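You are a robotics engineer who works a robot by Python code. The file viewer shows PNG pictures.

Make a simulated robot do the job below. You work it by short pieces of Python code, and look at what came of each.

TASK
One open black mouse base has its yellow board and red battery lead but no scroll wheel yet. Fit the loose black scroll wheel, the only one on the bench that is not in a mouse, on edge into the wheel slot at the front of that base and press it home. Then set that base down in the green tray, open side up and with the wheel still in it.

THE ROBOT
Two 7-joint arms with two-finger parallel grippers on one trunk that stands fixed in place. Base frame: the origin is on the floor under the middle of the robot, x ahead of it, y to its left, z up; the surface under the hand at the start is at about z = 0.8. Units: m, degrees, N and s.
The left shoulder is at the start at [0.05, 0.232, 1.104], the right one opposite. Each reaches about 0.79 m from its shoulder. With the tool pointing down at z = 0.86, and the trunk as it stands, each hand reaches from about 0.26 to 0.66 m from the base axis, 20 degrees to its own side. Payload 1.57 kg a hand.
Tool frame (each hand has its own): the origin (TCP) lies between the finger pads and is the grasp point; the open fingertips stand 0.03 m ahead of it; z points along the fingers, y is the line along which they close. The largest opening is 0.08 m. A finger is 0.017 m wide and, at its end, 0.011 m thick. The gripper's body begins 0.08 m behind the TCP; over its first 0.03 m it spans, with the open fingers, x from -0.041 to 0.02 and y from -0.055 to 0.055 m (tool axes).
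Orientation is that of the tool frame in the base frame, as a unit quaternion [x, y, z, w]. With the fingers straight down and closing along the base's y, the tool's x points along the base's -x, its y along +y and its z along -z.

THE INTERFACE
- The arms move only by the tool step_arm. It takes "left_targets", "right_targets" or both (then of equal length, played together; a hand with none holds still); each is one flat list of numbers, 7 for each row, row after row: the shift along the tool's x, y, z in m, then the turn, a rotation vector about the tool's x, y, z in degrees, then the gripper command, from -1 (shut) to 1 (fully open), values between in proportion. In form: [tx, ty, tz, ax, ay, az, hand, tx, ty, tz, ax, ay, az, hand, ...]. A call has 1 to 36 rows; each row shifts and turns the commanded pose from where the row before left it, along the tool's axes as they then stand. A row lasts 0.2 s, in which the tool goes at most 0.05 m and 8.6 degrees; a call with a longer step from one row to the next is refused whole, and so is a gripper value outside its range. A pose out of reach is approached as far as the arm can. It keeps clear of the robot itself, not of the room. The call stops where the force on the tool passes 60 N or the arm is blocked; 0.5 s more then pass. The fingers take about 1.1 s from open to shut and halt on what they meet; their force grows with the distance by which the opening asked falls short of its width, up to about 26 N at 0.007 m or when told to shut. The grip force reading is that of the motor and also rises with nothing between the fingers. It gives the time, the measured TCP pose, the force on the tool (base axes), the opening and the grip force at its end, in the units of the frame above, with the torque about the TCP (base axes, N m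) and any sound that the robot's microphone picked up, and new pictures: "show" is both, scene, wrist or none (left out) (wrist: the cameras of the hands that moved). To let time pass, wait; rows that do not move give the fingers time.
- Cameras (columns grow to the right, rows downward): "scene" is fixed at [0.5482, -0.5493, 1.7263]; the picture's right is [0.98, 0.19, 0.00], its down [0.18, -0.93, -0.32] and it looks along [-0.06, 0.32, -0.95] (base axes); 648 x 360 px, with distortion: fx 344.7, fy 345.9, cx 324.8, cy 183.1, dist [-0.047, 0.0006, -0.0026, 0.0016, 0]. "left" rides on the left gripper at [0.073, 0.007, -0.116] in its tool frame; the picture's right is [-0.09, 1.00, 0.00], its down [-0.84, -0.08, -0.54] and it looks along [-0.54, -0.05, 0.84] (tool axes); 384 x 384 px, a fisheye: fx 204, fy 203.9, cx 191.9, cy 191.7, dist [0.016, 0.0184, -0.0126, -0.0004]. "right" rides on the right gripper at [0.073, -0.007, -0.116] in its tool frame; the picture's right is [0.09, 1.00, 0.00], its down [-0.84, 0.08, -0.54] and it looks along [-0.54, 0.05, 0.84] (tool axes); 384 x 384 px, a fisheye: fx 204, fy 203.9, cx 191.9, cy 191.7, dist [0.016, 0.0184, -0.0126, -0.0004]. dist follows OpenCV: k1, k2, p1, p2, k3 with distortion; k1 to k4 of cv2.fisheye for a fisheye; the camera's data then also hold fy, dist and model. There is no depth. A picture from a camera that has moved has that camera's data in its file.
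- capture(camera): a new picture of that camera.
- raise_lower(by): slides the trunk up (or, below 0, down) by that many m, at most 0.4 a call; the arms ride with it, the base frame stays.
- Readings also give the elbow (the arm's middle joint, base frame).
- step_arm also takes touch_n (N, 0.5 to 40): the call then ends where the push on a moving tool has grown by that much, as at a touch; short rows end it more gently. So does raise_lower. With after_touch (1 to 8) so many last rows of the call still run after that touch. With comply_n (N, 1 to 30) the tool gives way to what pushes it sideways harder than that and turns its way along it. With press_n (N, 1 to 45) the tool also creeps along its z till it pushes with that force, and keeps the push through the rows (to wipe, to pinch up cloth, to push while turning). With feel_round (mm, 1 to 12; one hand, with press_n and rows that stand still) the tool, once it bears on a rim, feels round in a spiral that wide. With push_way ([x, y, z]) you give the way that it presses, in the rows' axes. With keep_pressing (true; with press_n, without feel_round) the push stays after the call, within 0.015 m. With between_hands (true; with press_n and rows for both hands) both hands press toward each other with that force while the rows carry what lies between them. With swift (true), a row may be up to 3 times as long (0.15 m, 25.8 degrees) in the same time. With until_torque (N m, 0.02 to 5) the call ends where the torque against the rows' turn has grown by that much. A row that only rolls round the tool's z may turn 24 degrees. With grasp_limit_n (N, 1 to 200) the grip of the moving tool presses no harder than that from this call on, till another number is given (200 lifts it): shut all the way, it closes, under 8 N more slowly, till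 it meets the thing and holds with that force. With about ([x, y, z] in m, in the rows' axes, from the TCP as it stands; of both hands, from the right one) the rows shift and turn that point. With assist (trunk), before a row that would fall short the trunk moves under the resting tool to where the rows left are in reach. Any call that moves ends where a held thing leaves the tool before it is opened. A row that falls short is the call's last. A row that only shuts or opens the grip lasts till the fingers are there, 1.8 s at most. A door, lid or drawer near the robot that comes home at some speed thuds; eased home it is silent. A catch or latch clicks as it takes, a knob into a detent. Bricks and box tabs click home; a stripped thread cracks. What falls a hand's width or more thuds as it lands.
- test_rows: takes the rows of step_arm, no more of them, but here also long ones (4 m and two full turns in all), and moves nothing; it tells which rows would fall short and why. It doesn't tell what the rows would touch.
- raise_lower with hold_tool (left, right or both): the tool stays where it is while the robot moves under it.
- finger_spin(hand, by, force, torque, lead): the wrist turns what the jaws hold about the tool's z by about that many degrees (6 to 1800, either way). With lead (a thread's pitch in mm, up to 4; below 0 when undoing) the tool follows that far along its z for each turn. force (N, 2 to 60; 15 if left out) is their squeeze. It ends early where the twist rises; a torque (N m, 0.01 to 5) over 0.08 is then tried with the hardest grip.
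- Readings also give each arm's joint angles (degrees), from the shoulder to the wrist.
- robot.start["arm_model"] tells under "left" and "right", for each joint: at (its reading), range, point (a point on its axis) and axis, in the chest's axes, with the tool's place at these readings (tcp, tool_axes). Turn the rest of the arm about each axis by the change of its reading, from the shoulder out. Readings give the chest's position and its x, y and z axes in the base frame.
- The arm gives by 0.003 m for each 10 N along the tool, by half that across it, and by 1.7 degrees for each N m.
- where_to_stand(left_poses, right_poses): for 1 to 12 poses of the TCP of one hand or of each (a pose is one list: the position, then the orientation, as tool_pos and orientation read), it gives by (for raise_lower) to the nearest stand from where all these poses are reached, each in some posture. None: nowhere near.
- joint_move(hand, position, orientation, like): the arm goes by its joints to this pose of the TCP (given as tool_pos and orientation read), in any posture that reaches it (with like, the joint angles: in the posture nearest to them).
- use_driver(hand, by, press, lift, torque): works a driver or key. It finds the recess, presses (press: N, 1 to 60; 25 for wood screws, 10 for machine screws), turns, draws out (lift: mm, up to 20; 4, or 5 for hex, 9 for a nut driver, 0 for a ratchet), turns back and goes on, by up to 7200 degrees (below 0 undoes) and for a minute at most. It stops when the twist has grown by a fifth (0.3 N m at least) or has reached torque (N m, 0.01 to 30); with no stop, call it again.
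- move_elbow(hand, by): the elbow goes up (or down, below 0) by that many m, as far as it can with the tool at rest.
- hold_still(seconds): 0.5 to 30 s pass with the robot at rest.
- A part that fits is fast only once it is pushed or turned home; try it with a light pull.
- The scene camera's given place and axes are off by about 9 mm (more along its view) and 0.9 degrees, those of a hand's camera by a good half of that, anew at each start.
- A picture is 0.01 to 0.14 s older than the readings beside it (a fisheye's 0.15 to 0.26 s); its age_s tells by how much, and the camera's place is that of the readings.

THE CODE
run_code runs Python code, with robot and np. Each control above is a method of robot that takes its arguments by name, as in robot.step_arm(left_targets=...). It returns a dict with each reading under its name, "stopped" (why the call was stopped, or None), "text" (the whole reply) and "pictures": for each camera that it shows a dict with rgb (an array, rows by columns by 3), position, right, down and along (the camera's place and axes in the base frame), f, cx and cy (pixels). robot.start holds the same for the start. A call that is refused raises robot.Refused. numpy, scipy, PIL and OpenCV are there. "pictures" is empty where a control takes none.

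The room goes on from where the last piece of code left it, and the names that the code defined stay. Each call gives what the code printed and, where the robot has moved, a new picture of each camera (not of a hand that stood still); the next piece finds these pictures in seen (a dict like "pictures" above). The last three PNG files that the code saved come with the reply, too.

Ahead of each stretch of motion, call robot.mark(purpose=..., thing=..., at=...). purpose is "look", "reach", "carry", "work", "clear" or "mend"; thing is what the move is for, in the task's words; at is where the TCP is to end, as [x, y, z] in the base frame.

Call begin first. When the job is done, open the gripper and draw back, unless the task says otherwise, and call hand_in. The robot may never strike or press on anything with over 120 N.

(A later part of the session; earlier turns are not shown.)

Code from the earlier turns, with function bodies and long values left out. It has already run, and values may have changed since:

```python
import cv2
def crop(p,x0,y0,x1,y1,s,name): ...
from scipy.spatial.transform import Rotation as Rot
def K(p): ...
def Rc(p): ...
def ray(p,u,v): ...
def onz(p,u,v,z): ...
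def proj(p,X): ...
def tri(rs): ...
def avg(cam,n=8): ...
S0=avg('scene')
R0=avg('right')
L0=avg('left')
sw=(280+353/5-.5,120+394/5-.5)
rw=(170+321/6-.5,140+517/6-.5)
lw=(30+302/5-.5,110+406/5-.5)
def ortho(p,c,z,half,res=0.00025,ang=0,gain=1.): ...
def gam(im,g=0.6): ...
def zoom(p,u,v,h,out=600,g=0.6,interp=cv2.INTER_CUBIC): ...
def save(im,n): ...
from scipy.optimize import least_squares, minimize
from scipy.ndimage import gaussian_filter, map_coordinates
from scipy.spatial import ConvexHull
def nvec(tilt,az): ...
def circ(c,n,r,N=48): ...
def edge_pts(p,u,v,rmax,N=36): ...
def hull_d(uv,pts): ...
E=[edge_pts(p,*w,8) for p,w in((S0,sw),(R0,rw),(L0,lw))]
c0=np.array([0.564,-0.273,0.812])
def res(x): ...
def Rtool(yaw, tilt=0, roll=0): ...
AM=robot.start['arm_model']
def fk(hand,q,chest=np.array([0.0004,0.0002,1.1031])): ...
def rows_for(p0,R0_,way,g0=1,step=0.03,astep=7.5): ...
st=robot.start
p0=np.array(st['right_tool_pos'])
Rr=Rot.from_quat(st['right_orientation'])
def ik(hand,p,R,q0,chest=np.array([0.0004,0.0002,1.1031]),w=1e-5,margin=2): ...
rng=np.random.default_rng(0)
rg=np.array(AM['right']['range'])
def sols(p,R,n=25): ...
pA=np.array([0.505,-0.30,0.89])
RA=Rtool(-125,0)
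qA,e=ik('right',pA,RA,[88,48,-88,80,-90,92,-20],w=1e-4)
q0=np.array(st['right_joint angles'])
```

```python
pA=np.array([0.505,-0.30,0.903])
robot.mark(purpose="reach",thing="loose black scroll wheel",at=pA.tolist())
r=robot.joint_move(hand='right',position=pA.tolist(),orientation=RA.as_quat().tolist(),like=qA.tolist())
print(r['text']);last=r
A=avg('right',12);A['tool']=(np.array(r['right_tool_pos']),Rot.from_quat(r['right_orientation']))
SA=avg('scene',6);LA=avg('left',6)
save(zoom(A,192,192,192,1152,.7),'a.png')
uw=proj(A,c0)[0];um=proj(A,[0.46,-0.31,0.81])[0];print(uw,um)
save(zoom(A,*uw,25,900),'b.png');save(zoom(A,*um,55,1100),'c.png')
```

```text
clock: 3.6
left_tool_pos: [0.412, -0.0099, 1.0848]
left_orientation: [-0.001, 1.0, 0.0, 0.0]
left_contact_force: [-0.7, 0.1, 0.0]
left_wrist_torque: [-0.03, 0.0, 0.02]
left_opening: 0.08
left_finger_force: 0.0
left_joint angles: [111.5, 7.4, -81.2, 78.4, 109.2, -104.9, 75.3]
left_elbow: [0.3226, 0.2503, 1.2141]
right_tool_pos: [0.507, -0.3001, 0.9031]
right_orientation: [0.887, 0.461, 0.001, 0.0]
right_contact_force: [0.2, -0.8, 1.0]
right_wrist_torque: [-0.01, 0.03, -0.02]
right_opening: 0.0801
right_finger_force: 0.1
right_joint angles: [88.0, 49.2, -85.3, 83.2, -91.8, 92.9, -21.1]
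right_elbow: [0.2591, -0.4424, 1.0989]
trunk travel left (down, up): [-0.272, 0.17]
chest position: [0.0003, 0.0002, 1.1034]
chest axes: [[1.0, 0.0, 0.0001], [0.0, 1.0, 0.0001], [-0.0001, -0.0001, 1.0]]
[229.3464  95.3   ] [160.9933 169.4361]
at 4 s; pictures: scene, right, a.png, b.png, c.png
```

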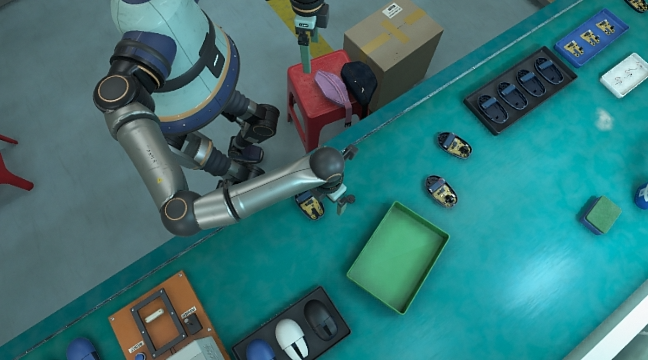

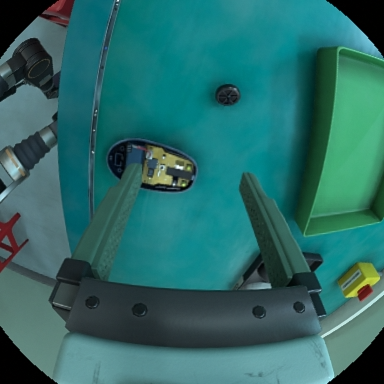

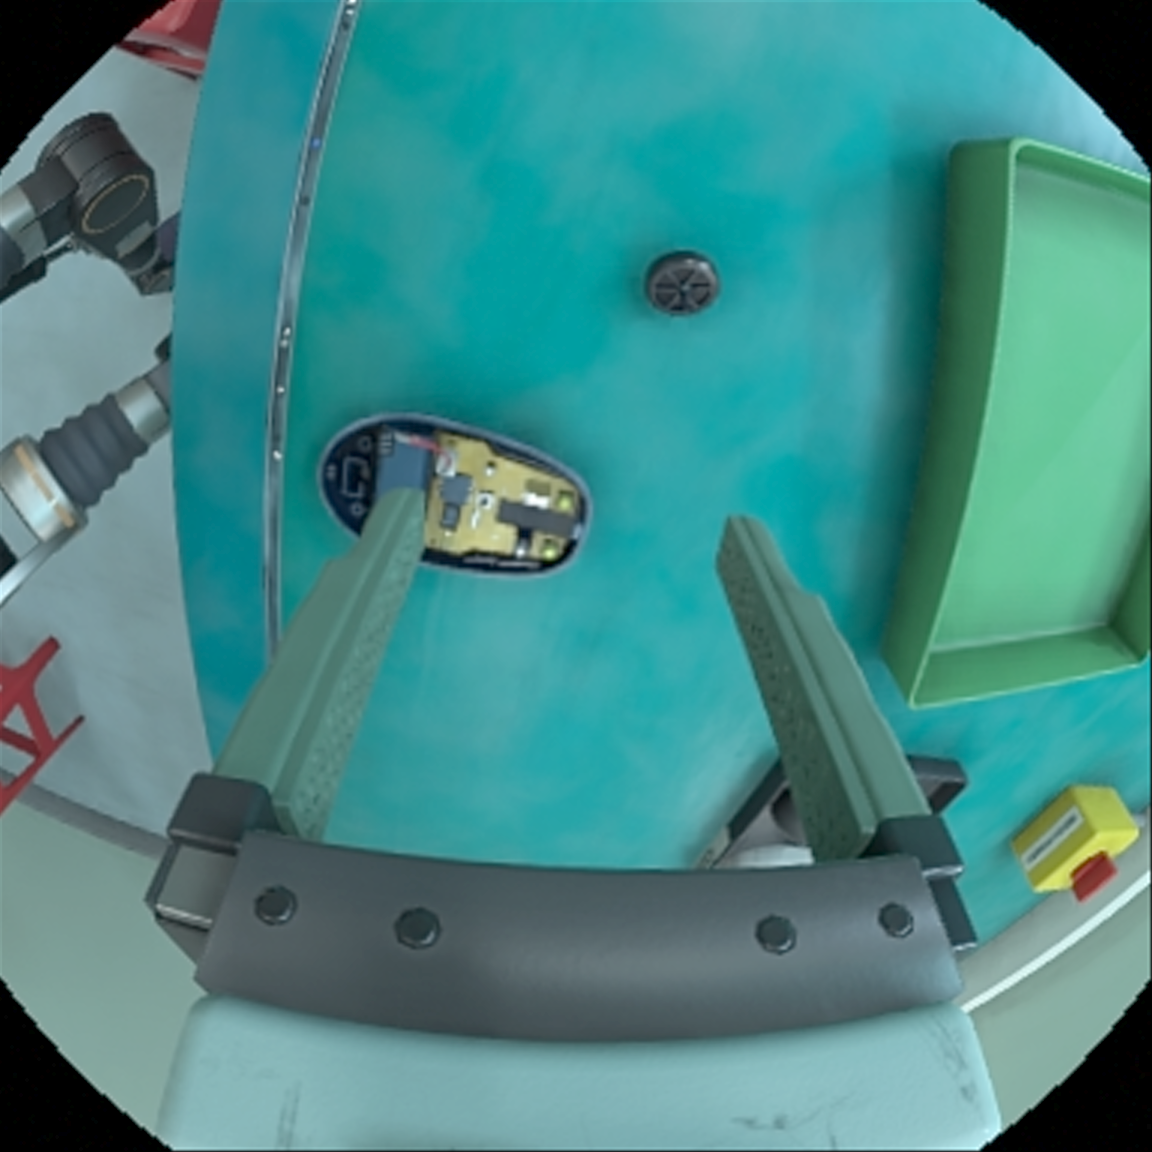

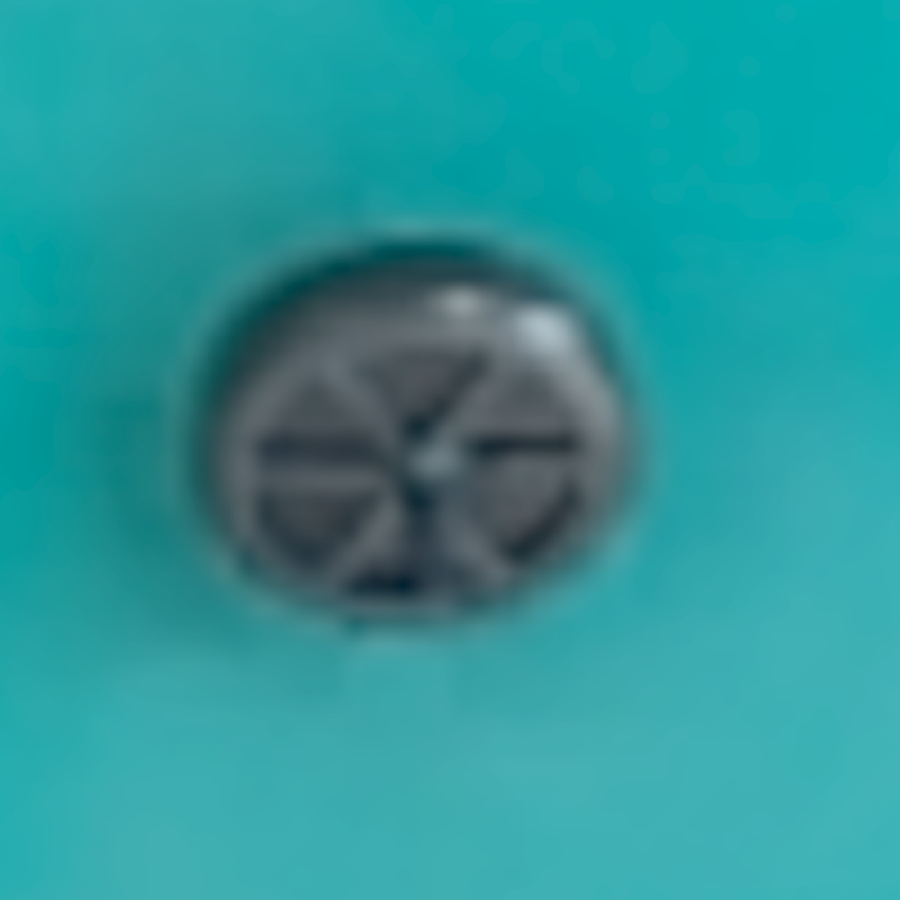

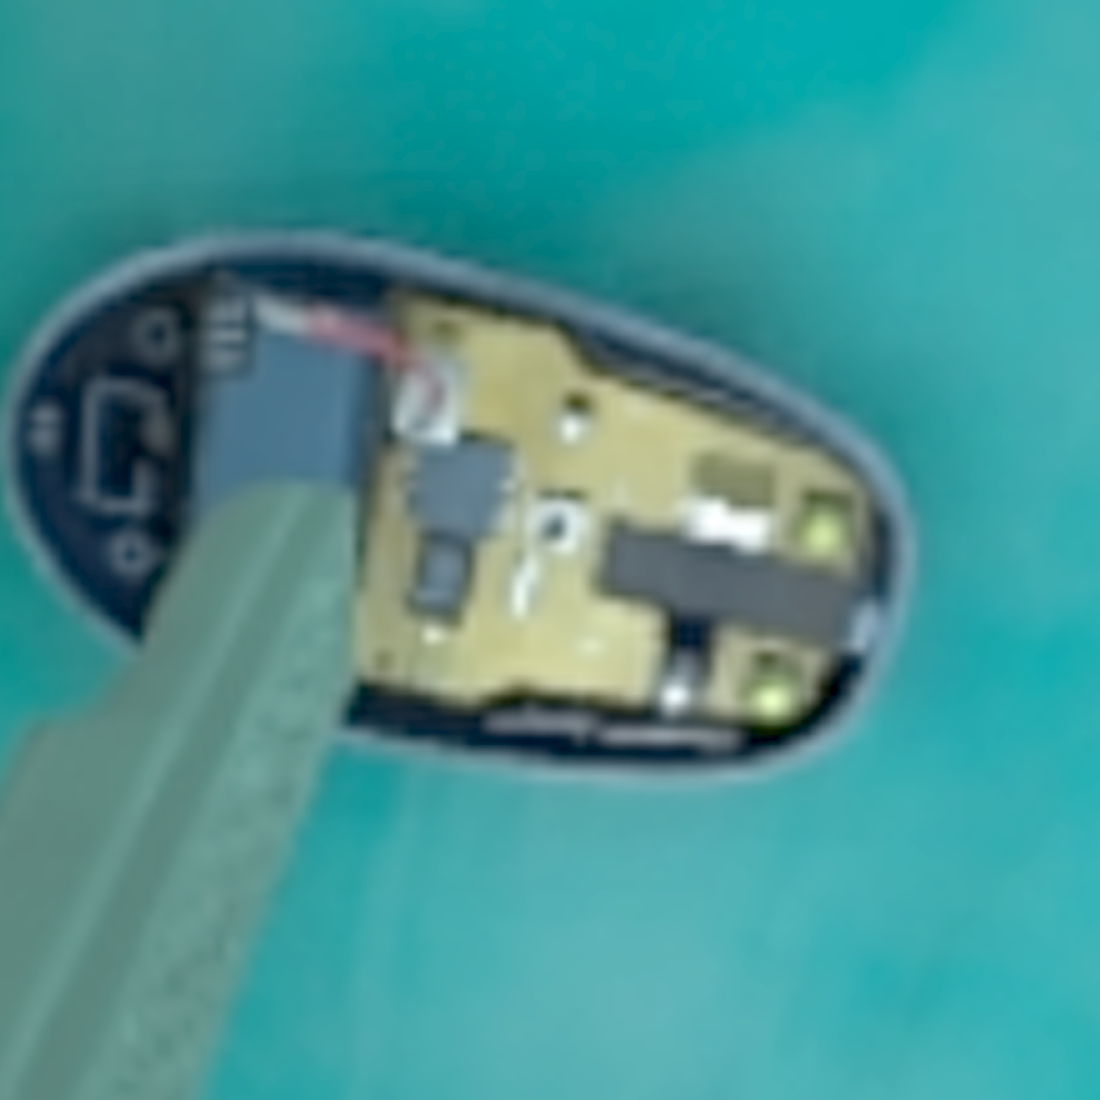

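```python
R0['tool']=(p0,Rr)
save(gam(np.hstack([ortho(p,(0.473,-0.325),0.812,0.035,0.0001,ang=-52) for p in (A,R0)]),.6),'a.png')
def st_(im,lo,hi): return np.clip((im.astype(float)-lo)/(hi-lo)*255,0,255).astype(np.uint8)
z=zoom(A,227.5,94,16,900,1,cv2.INTER_LANCZOS4)
save(np.hstack([st_(z,10,130),np.repeat(st_(z@np.array([.299,.587,.114]),10,130)[...,None],3,2)]),'b.png')
save(np.hstack([zoom(A,176,172,22,900,.6,cv2.INTER_LANCZOS4),zoom(R0,205,190,14,900,.6,cv2.INTER_LANCZOS4)]),'c.png')
```

```text
at 4 s; pictures: a.png, b.png, c.png
```

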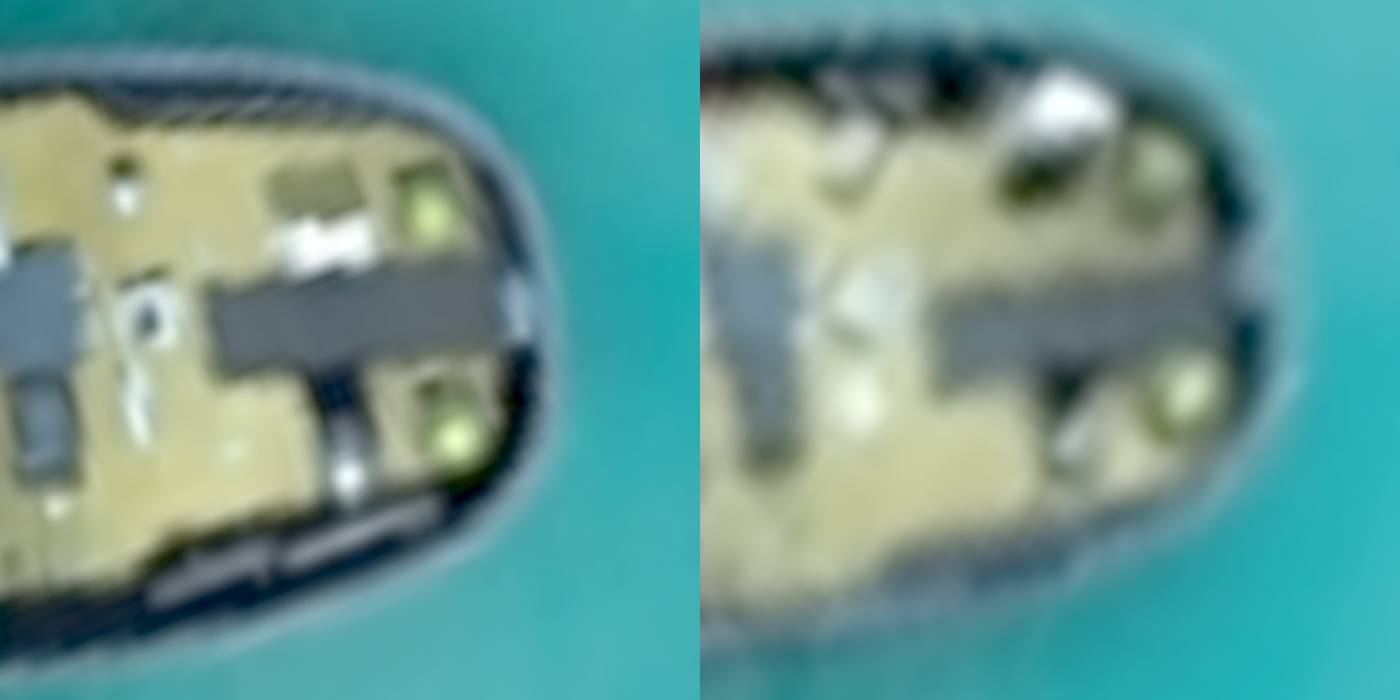

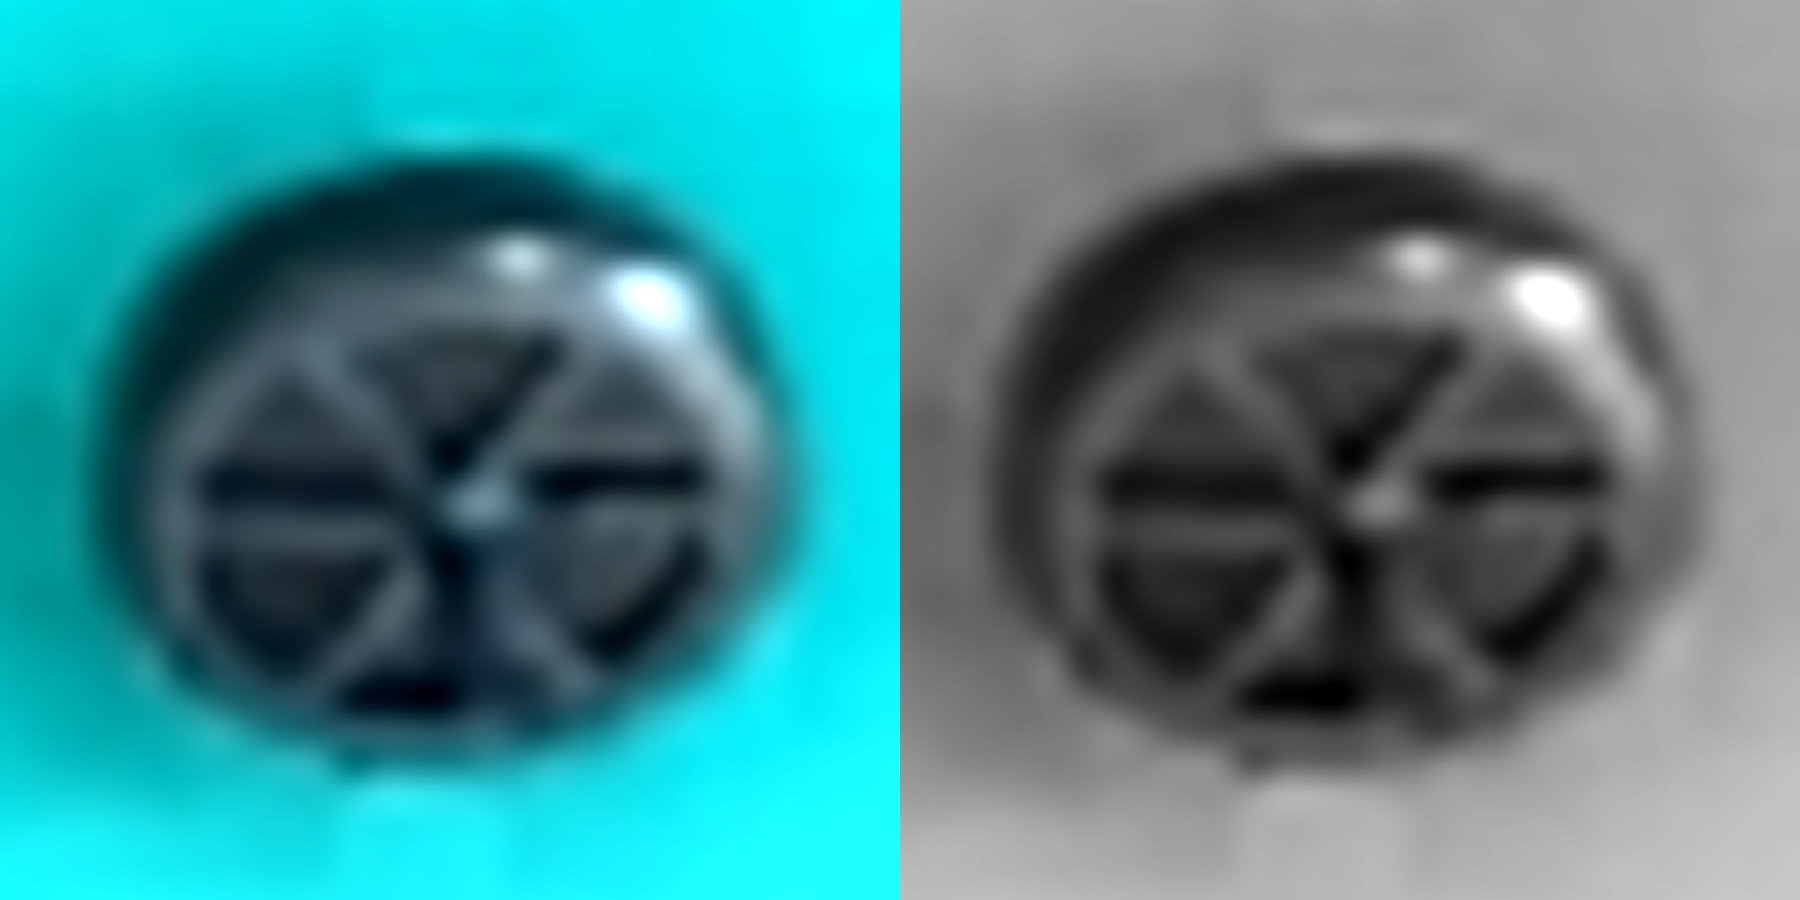

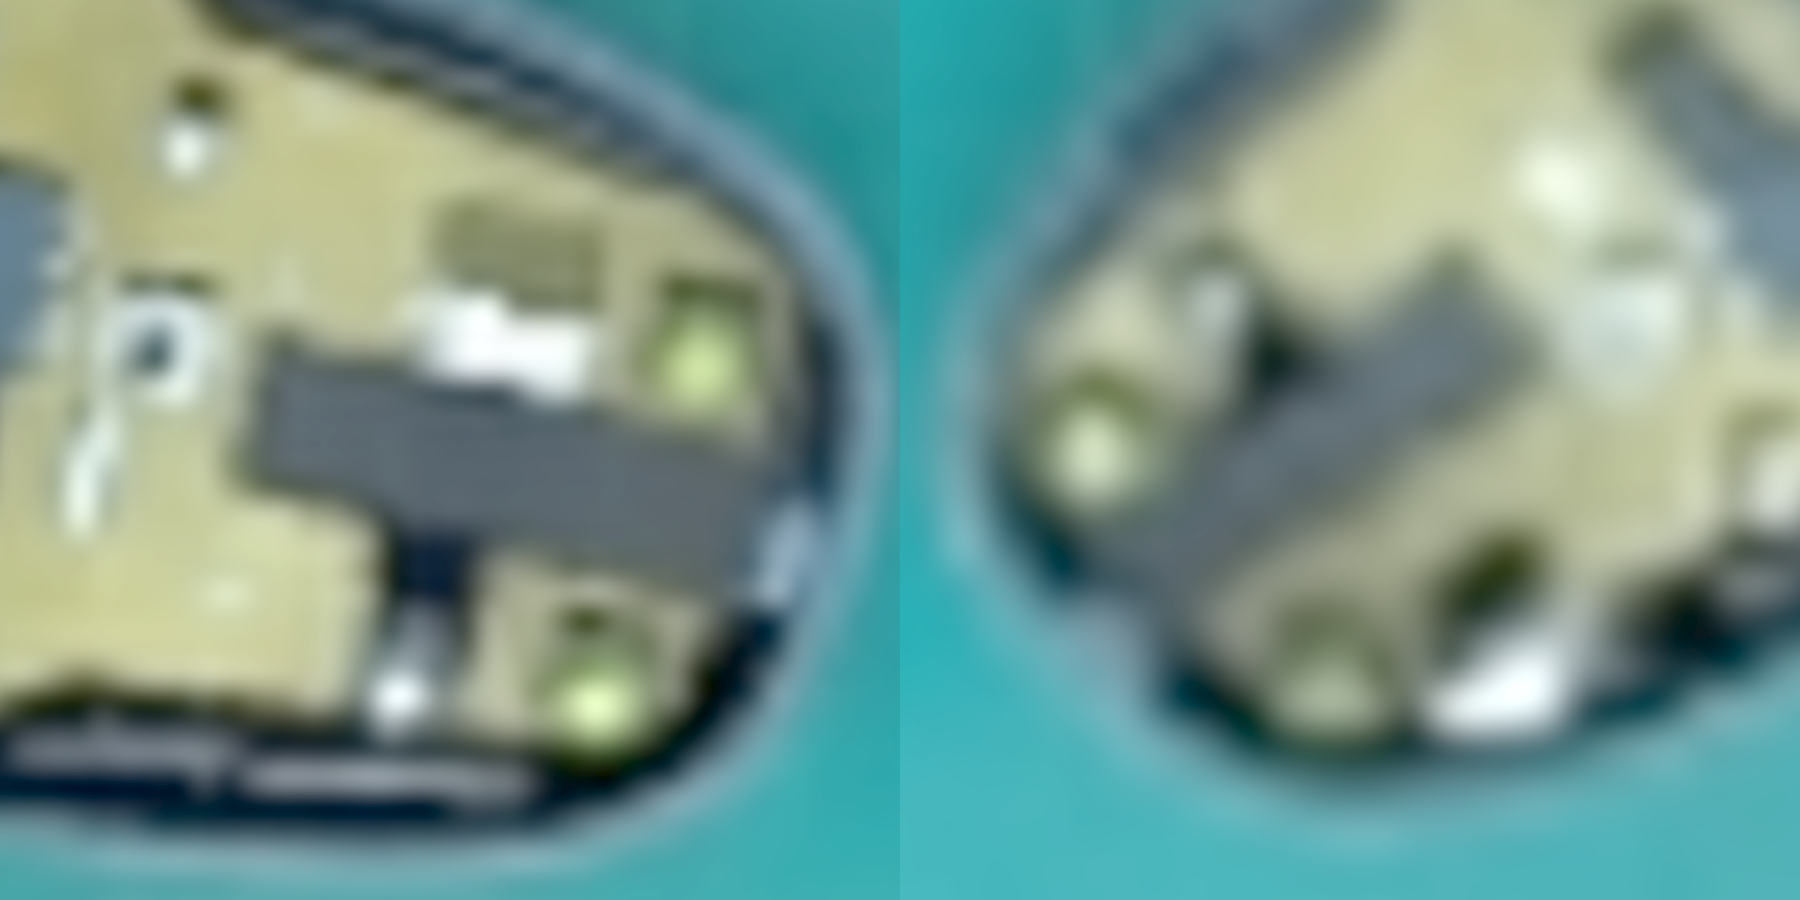

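```python
def totool(p):
    t,R=p['tool'];q=dict(p);q['position']=R.inv().apply(p['position']-t)
    for k in('right','down','along'): q[k]=R.inv().apply(p[k])
    return q
At=totool(A);R0t=totool(R0);print([At[k] for k in('position','right','down','along')],[R0t[k] for k in('position','right','down','along')])
def plane_img(p,o,eu,ev,nu,nv,res):
    U,V=np.meshgrid((np.arange(nu)-nu/2+.5)*res,(np.arange(nv)-nv/2+.5)*res)
    X=np.array(o)+U.reshape(-1,1)*np.array(eu)+V.reshape(-1,1)*np.array(ev)
    uv=proj(p,X).astype(np.float32).reshape(nv,nu,2)
    return cv2.remap(p['rgb'],uv[...,0],uv[...,1],cv2.INTER_CUBIC)
def grid(im,step):
    im=im.copy();h,w=im.shape[:2]
    for x in range((w//2)%step,w,step):
        for y in range((h//2)%step,h,step): cv2.circle(im,(x,y),1,(255,0,0),-1)
    cv2.drawMarker(im,(w//2,h//2),(255,0,0),cv2.MARKER_CROSS,12,1);return im
save(np.hstack([grid(gam(plane_img(p,[0,y,0],[1,0,0],[0,0,-1],400,1000,.0001),.7),50) for p in(At,R0t) for y in(-.04,.04)]),'a.png')
save(np.vstack([np.hstack([zoom(p,133,175,20,600,.7),zoom(p,247,183,20,600,.7)]) for p in(A,R0)]),'b.png')
```

```text
[array([ 0.0713, -0.0078, -0.1148]), array([ 0.0954,  0.9955, -0.001 ]), array([-0.8365,  0.0795, -0.542 ]), array([-0.5395,  0.0526,  0.8404])] [array([ 0.0734, -0.0071, -0.1147]), array([ 0.091 ,  0.9958, -0.001 ]), array([-0.8351,  0.0757, -0.5449]), array([-0.5426,  0.0504,  0.8385])]
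at 4 s; pictures: a.png, b.png
```

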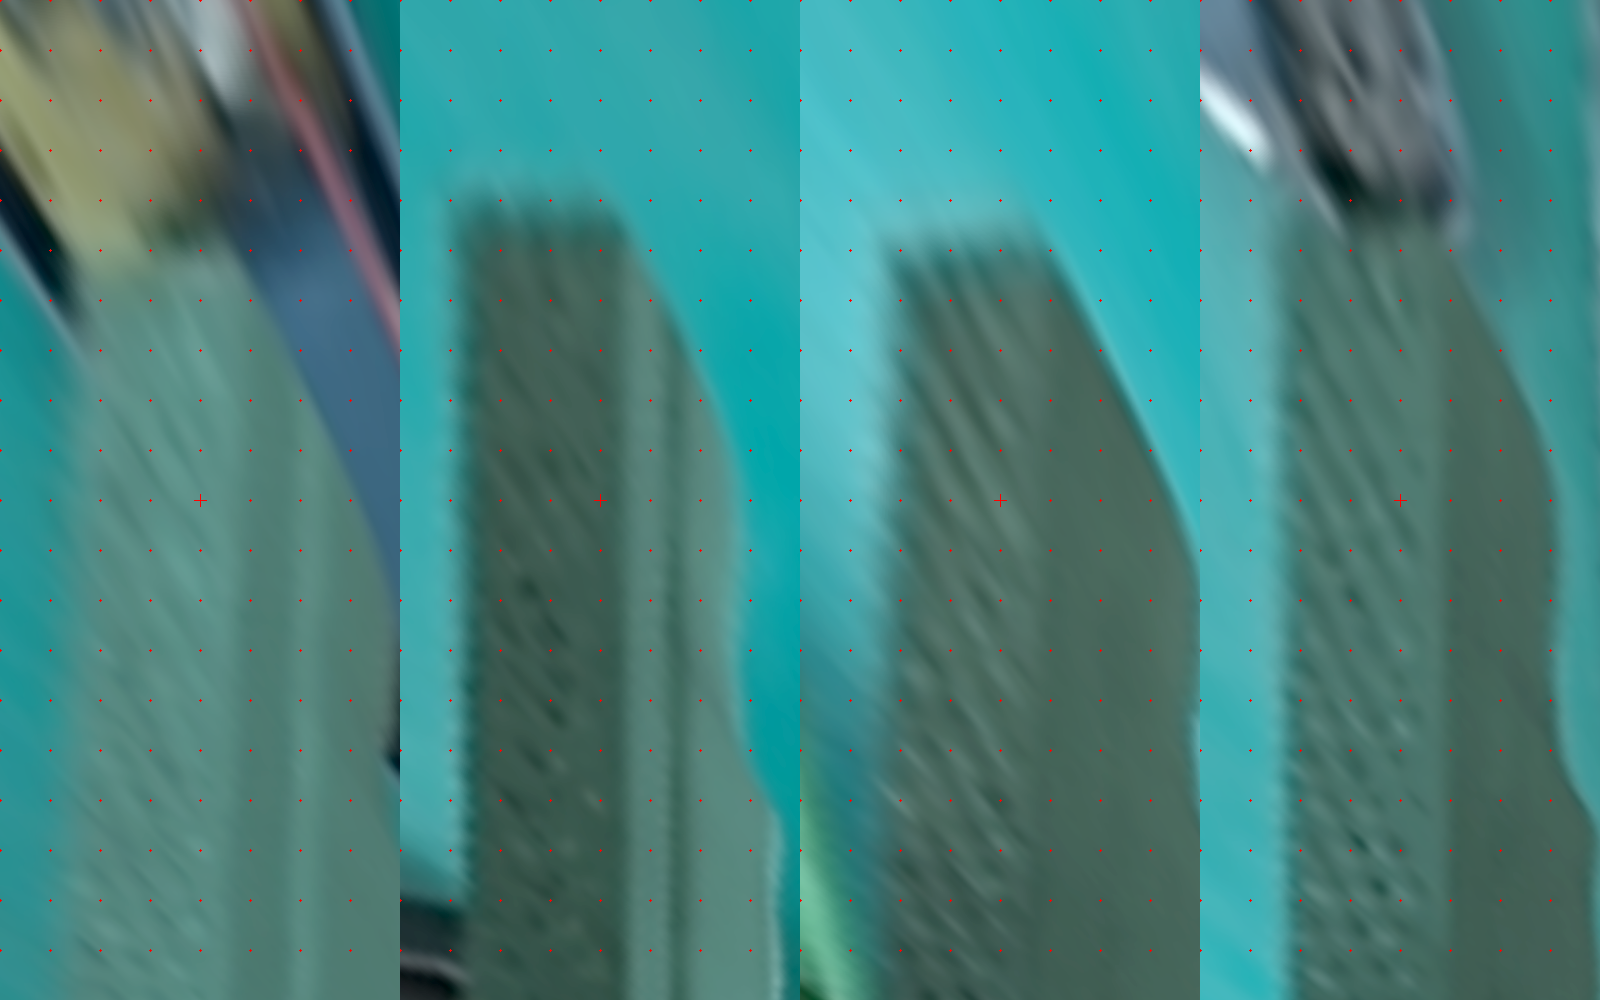

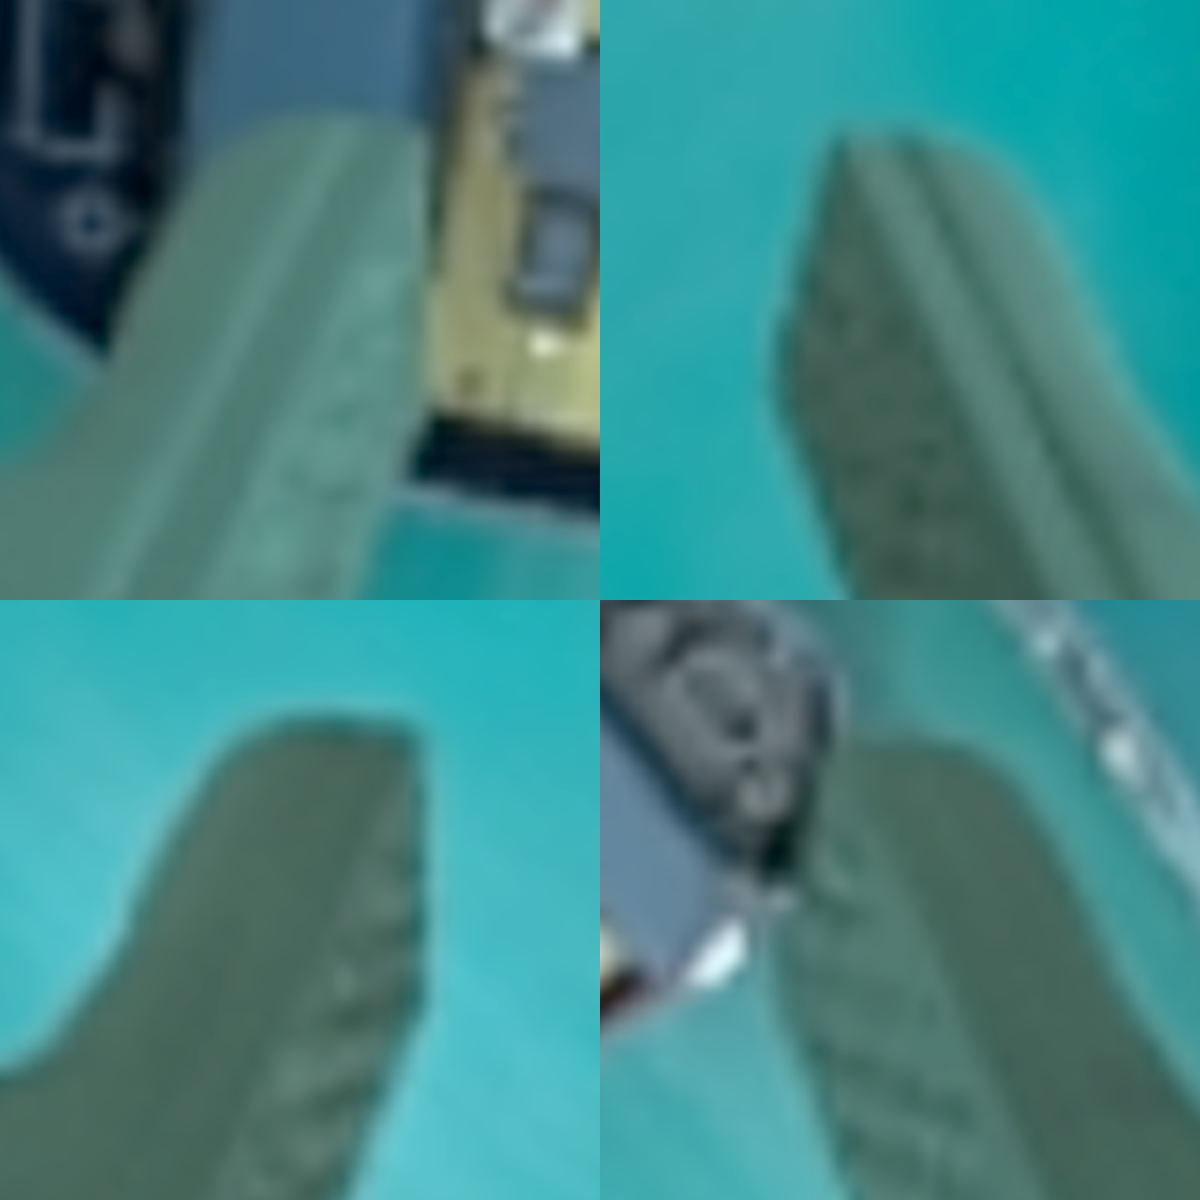

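```python
c=robot.capture(camera='right');print(c.keys());print(c['text']);print({k:v for k,v in c['pictures']['right'].items() if k!='rgb'})
print({k:v for k,v in seen['right'].items() if k!='rgb'})
print(fk('right',last['right_joint angles'],np.array(last['chest position']))[:2], last['right_tool_pos'],last['right_orientation'],last['right_joint angles'])
B=dict(A);B['tool']=(pA,RA);Bt=totool(B);print([Bt[k] for k in('position','right','down','along')])
# edge points of pads
def line_edge(p,a,b,n=14,w=2.5):
    a=np.array(a,float);b=np.array(b,float);d=(b-a)/np.linalg.norm(b-a);nn=np.array([-d[1],d[0]]);out=[]
    g=p['rgb'].astype(float)@[.299,.587,.114]
    for s in np.linspace(0.1,0.9,n):
        c=a+(b-a)*s;r=np.linspace(-w,w,101)
        v=np.mean([map_coordinates(g,[c[1]+k*d[1]+r*nn[1],c[0]+k*d[0]+r*nn[0]],order=3) for k in(-1,0,1)],0)
        i=np.argmax(np.abs(np.gradient(v)));out.append(c+r[i]*nn)
    return np.array(out)
def pe(pt,y,a,b,**k): 
    uv=proj(pt,[[a[0],y,a[1]],[b[0],y,b[1]]]);return line_edge(pt,*uv,**k)
edges=[(-1,'x',-1,pe(R0t,-.04,(-.011,.024),(-.0125,-.015))),(-1,'z',1,pe(R0t,-.04,(-.010,.026),(.004,.026),n=8)),(-1,'x',1,pe(At,-.04,(.0045,.02),(.0035,-.04),w=1.5)),
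       (1,'x',-1,pe(At,.04,(-.0145,.028),(-.0145,-.035))),(1,'z',1,pe(At,.04,(-.013,.0295),(.001,.0295),n=8)),(1,'x',1,pe(At,.04,(.0027,.025),(.0027,-.04),w=1.5))]
CN={k:(At[k]+R0t[k]+Bt[k])/3 for k in('position','right','down','along')};CN['position']=np.array([0.073,-0.007,-0.116])
RN=Rc(CN)
def camt(x):
    q=dict(At);M=Rot.from_rotvec(np.radians(x[3:6])).as_matrix()@RN;q['position']=CN['position']+x[:3]/1000
    q['right'],q['down'],q['along']=M.T;return q
def fres(x,hw,tz,hy):
    q=camt(x);out=[]
    for sy,kind,s,pts in edges:
        y=sy*hy/1000
        a,b=(np.array([s*hw/1000,y,0.03]),np.array([s*hw/1000,y,-0.03])) if kind=='x' else (np.array([-.01,y,tz/1000]),np.array([.01,y,tz/1000]))
        n=np.cross(a-q['position'],b-q['position']);n/=np.linalg.norm(n)
        out+=[204*n@ray(q,*uv)[1] for uv in pts]
    return np.array(out)
r=least_squares(lambda x:np.r_[fres(x,*x[6:9])/0.4,x[:3]/3,x[3:6]/0.35,(x[6]-8.5)/.3,(x[7]-30)/.7,(x[8]-40)/.3],[0,0,0,0,0,0,8.5,30,40],loss='soft_l1')
print(r.x,np.std(r.fun[:-9])*.4,np.sqrt(np.diag(np.linalg.inv(r.jac.T@r.jac))));xc=r.x.copy();print(r.fun*.4)
```

```text
dict_keys(['stopped', 'text', 'taken', 'pictures'])
taken
{'position': array([ 0.5414, -0.2374,  1.018 ]), 'right': array([ 0.8695, -0.494 ,  0.0021]), 'down': array([-0.4166, -0.7308,  0.5406]), 'along': array([-0.2655, -0.471 , -0.8413]), 'f': 204.0, 'cx': 191.9, 'cy': 191.7, 'fy': 203.9, 'dist': array([ 0.016 ,  0.0184, -0.0126, -0.0004]), 'model': 'fisheye', 'age_s': 0.173}
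{'position': array([ 0.5414, -0.2374,  1.018 ]), 'right': array([ 0.8695, -0.494 ,  0.0021]), 'down': array([-0.4166, -0.7308,  0.5406]), 'along': array([-0.2655, -0.471 , -0.8413]), 'f': 204.0, 'cx': 191.9, 'cy': 191.7, 'fy': 203.9, 'dist': array([ 0.016 ,  0.0184, -0.0126, -0.0004]), 'model': 'fisheye', 'age_s': 0.173}
(array([ 0.5057, -0.2998,  0.9021]), array([[ 0.5737,  0.819 ,  0.0027],
       [ 0.819 , -0.5737, -0.0008],
       [ 0.0009,  0.0027, -1.    ]])) [0.507, -0.3001, 0.9031] [0.887, 0.461, 0.001, 0.0] [88.0, 49.2, -85.3, 83.2, -91.8, 92.9, -21.1]
[array([ 0.0722, -0.0061, -0.115 ]), array([ 0.0941,  0.9956, -0.0021]), array([-0.8376,  0.0779, -0.5406]), array([-0.5381,  0.0527,  0.8413])]
[ 3.7845 -1.3161  3.7708 -0.4256 -0.0976 -0.1093  8.2503 29.87   40.0777] 0.1504556320662686 [0.7382 0.4964 1.3647 0.1093 0.2404 0.2226 0.1044 0.7133 0.3054]
[-0.0925  0.0104  0.266   0.2263  0.1403  0.1075  0.0283 -0.0971 -0.1693
 -0.1885 -0.2043 -0.0184  0.22    0.0656 -0.1943 -0.0966 -0.0512 -0.0578
  0.0326  0.1207  0.1069 -0.0086  0.2792  0.0422 -0.0639 -0.2184  0.1755
 -0.0754 -0.136  -0.1256 -0.0445  0.1962  0.2104  0.0284 -0.26   -0.2115
 -0.2129 -0.071   0.1117  0.0866  0.2513  0.0103 -0.1893 -0.15   -0.1195
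  0.05   -0.0357  0.0666  0.1108 -0.0006 -0.3563 -0.3139 -0.0206 -0.2233
  0.1732  0.2729  0.126   0.2793  0.0335 -0.1316  0.0196  0.0393 -0.0721
 -0.106  -0.0329  0.1469  0.1067  0.1731  0.05   -0.0551 -0.0539 -0.094
  0.5046 -0.1755  0.5028 -0.4864 -0.1115 -0.1249 -0.333  -0.0743  0.1036]
at 4 s; pictures: none, as the robot has not moved
```

```python
def tool_from_cam(p):
    R=Rot.from_matrix(Rc(p)@RN.T);return p['position']-R.apply([0.0727,-0.007,-0.1155]),R
def world(p,x=None,tool=None):
    x=xc if x is None else x
    if tool is None:
        t1,R1=tool_from_cam(p);t2,R2=p['tool'];t=(t1+t2)/2;R=R1*Rot.from_rotvec((R1.inv()*R2).as_rotvec()/2)
    else: t,R=tool
    c=camt(x);q=dict(p);q['position']=t+R.apply(c['position'])
    for k in('right','down','along'): q[k]=R.apply(c[k])
    q['tool']=(t,R);return q
Aw=world(A);R0w=world(R0)
def za(u,v,c=(176,172),h=22,o=900): return c[0]+(u/o*2-1)*h,c[1]+(v/o*2-1)*h
zr=lambda u,v: za(u-900,v,(205,190),14)
feat={'slot rear enc':((268,335),(1548,352)),'slot rear post':((238,478),(1462,245)),'sw enc top':((700,370),(1330,700)),'sw post top':((598,708),(1097,457)),
 'enc top':((510,352),(1505,690)),'post top':((398,690),(1217,298)),'white':((157,350),(1622,330)),'front notch':((790,555),(1095,620))}
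for k,(a,b) in feat.items(): print(k,tri([ray(Aw,*za(*a)),ray(R0w,*zr(*b))]))
def hp(im,s=12):
    g=im.astype(np.float32)@np.array([.299,.587,.114],np.float32);return gaussian_filter(g,2)-gaussian_filter(g,s)
for c in[(0.52,-0.25),(0.55,-0.35),(0.48,-0.42),(0.40,-0.41),(0.6,-0.2)]:
    out=[]
    for z in(0.795,0.80,0.805,0.81):
        a=hp(ortho(Aw,c,z,.03,.0005));b=hp(ortho(R0w,c,z,.03,.0005))
        m=cv2.matchTemplate(b,a[20:-20,20:-20],cv2.TM_CCOEFF_NORMED);i=np.unravel_index(m.argmax(),m.shape);out.append((z,(i[1]-20)*.5,-(i[0]-20)*.5,round(float(m.max()),2)))
    print(c,np.array(out).tolist())
EA=edge_pts(A,227.4,94.5,15,48)
def edge_pts2(p,u,v,r0,r1,N=48):
    g=p['rgb'].astype(float)@[.299,.587,.114]; out=[]
    for t in np.linspace(0,2*np.pi,N,endpoint=False):
        r=np.linspace(r0,r1,200); s=map_coordinates(g,[v+r*np.sin(t),u+r*np.cos(t)],order=3)
        d=np.gradient(s); i=np.argmax(d); out.append([u+r[i]*np.cos(t),v+r[i]*np.sin(t)])
    return np.array(out)
EA=edge_pts2(A,227.4,94.5,9.8,14)
zw=lambda u,v: za(u-900,v,(227.5,94),16)
spk=np.array([zw(1085,530),zw(1215,340),zw(1495,335),zw(1625,515),zw(1490,700),zw(1215,710)])
def wheelpts(c,n,r,t,b=0.001): return np.vstack([circ(c+s*n*(t/2-k),n,r-(b-k)) for s in(-1,1) for k in(0,b)])
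def res2(x):
    c=x[:3]/1000;n=nvec(x[3],x[4]);X=wheelpts(c,n,x[5]/1000,x[6]/1000)
    return np.r_[hull_d(proj(Aw,X),EA),hull_d(proj(R0w,X)+x[7:9],E[1]),hull_d(proj(S0,X)+x[9:11],E[0]),hull_d(proj(L0,X)+x[11:13],E[2]),x[7:9]*.5,
      hull_d(proj(Aw,circ(c+n*x[6]/2000,n,x[13]/1000)),spk)]
r=least_squares(res2,[564,-273,812,35,-117,12,7,0,0,0,0,0,0,9.5],loss='soft_l1',f_scale=.3);print(r.x,r.cost);xw=r.x
```

```text
slot rear enc (array([ 0.4696, -0.3092,  0.8019]), [0.0001, 0.0001])
slot rear post (array([ 0.4628, -0.3157,  0.8018]), [0.0002, 0.0002])
sw enc top (array([ 0.4914, -0.3203,  0.809 ]), [0.0, 0.0])
sw post top (array([ 0.4753, -0.3364,  0.8086]), [0.0001, 0.0001])
enc top (array([ 0.485 , -0.3111,  0.8163]), [0.0002, 0.0002])
post top (array([ 0.4651, -0.3304,  0.8064]), [0.0001, 0.0001])
white (array([ 0.4651, -0.3055,  0.8059]), [0.0003, 0.0003])
front notch (array([ 0.4891, -0.3348,  0.8054]), [0.0002, 0.0002])
(0.52, -0.25) [[0.795, 7.5, 10.0, 0.18], [0.8, 6.0, 10.0, 0.19], [0.805, 3.5, 10.0, 0.23], [0.81, 0.0, 10.0, 0.25]]
(0.55, -0.35) [[0.795, -1.5, 1.0, 0.53], [0.8, -5.5, -2.0, 0.54], [0.805, -8.5, -4.0, 0.49], [0.81, -10.0, -5.5, 0.38]]
(0.48, -0.42) [[0.795, 2.5, 2.0, 0.49], [0.8, -0.5, 1.5, 0.31], [0.805, -2.0, 0.5, 0.2], [0.81, 10.0, 7.5, 0.23]]
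(0.4, -0.41) [[0.795, 1.5, 0.5, 0.42], [0.8, -3.5, -3.0, 0.52], [0.805, -8.0, -6.5, 0.61], [0.81, -10.0, -9.0, 0.52]]
(0.6, -0.2) [[0.795, -7.5, 0.5, 0.24], [0.8, 0.5, 3.0, 0.2], [0.805, 1.0, 0.5, 0.19], [0.81, 1.0, -2.0, 0.17]]
[ 565.5655 -268.4546  808.6827   30.6544 -119.7506   12.2974    5.8013
   -0.0918   -0.791     0.3257    1.6689   -2.9725   -0.0479    9.5197] 8.073272088420842
at 4 s; pictures: none, as the robot has not moved
```

```python
cmd=[pA.copy(),RA,1.0]
def brief(r):
    t=np.array(r['right_tool_pos']);R=Rot.from_quat(r['right_orientation'])
    print('stopped:',r['stopped'],'| pos',t,'d_cmd(mm)',(t-cmd[0])*1000,'rot err',np.degrees((R*cmd[1].inv()).as_rotvec()).round(2))
    print('\n'.join(l for l in r['text'].split('\n') if not l.startswith(('left_','chest axes','trunk','right_tool','right_ori'))))
def go(way,step=0.03,astep=7.5,test=True,**k):
    global last
    rows=rows_for(cmd[0],cmd[1],way,cmd[2],step,astep)
    if test:
        t=robot.test_rows(right_targets=rows)['text']
        if 'short' in t and 'would fall short' in t: print(t);raise Exception('short')
    r=robot.step_arm(right_targets=rows,**k);last=r
    cmd[:]=[np.array(way[-1][0],float),way[-1][1],way[-1][2]];brief(r);return r
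def shot(n=12):
    p=avg('right',n);p['tool']=(np.array(last['right_tool_pos']),Rot.from_quat(last['right_orientation']));p['cmd']=(cmd[0].copy(),cmd[1])
    t,R=tool_from_cam(p);print('cam-derived d_cmd',(t-cmd[0])*1000,np.degrees((R*cmd[1].inv()).as_rotvec()).round(2));return p
cw=np.array([0.5658,-0.2688,0.806]);RG=Rtool(-120,14)
wt=np.array([-0.0053,0,0.0268])
pG=cw-RG.apply(wt);pB=pG+[0,0,0.028];print(pG)
robot.mark(purpose="reach",thing="loose black scroll wheel",at=pG.tolist())
r=go([(pB,RG,0.05)],step=0.02)
B=shot()
uw=proj(world(B),cw)[0];print(uw)
save(zoom(B,*uw,45,1000,.6),'a.png');save(st_(zoom(B,*uw,20,1000,1,cv2.INTER_LANCZOS4),5,140),'b.png')
save(zoom(B,*proj(world(B),[0.475,-0.32,0.806])[0],30,1000,.6,cv2.INTER_LANCZOS4),'c.png')
```

```text
[ 0.5716 -0.2587  0.8307]
stopped: None | pos [ 0.5712 -0.2596  0.8588] d_cmd(mm) [-0.413  -0.8685  0.0783] rot err [-0.07 -0.1   0.12]
clock: 5.1
right_contact_force: [0.3, -0.6, 0.1]
right_wrist_torque: [-0.01, -0.05, 0.0]
right_opening: 0.0415
right_finger_force: 0.0
right_joint angles: [86.6, 20.8, -92.2, 46.0, -98.1, 96.8, -35.0]
right_elbow: [0.3323, -0.3186, 1.0869]
right joints allow a turn about the tool's z of: [210.0, -130.0]
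chest position: [0.0003, 0.0002, 1.1034]
cam-derived d_cmd [1.6179 0.285  0.3045] [-0.06 -0.1   0.09]
[190.6248 161.3165]
at 5 s; pictures: scene, right, a.png, b.png, c.png
```

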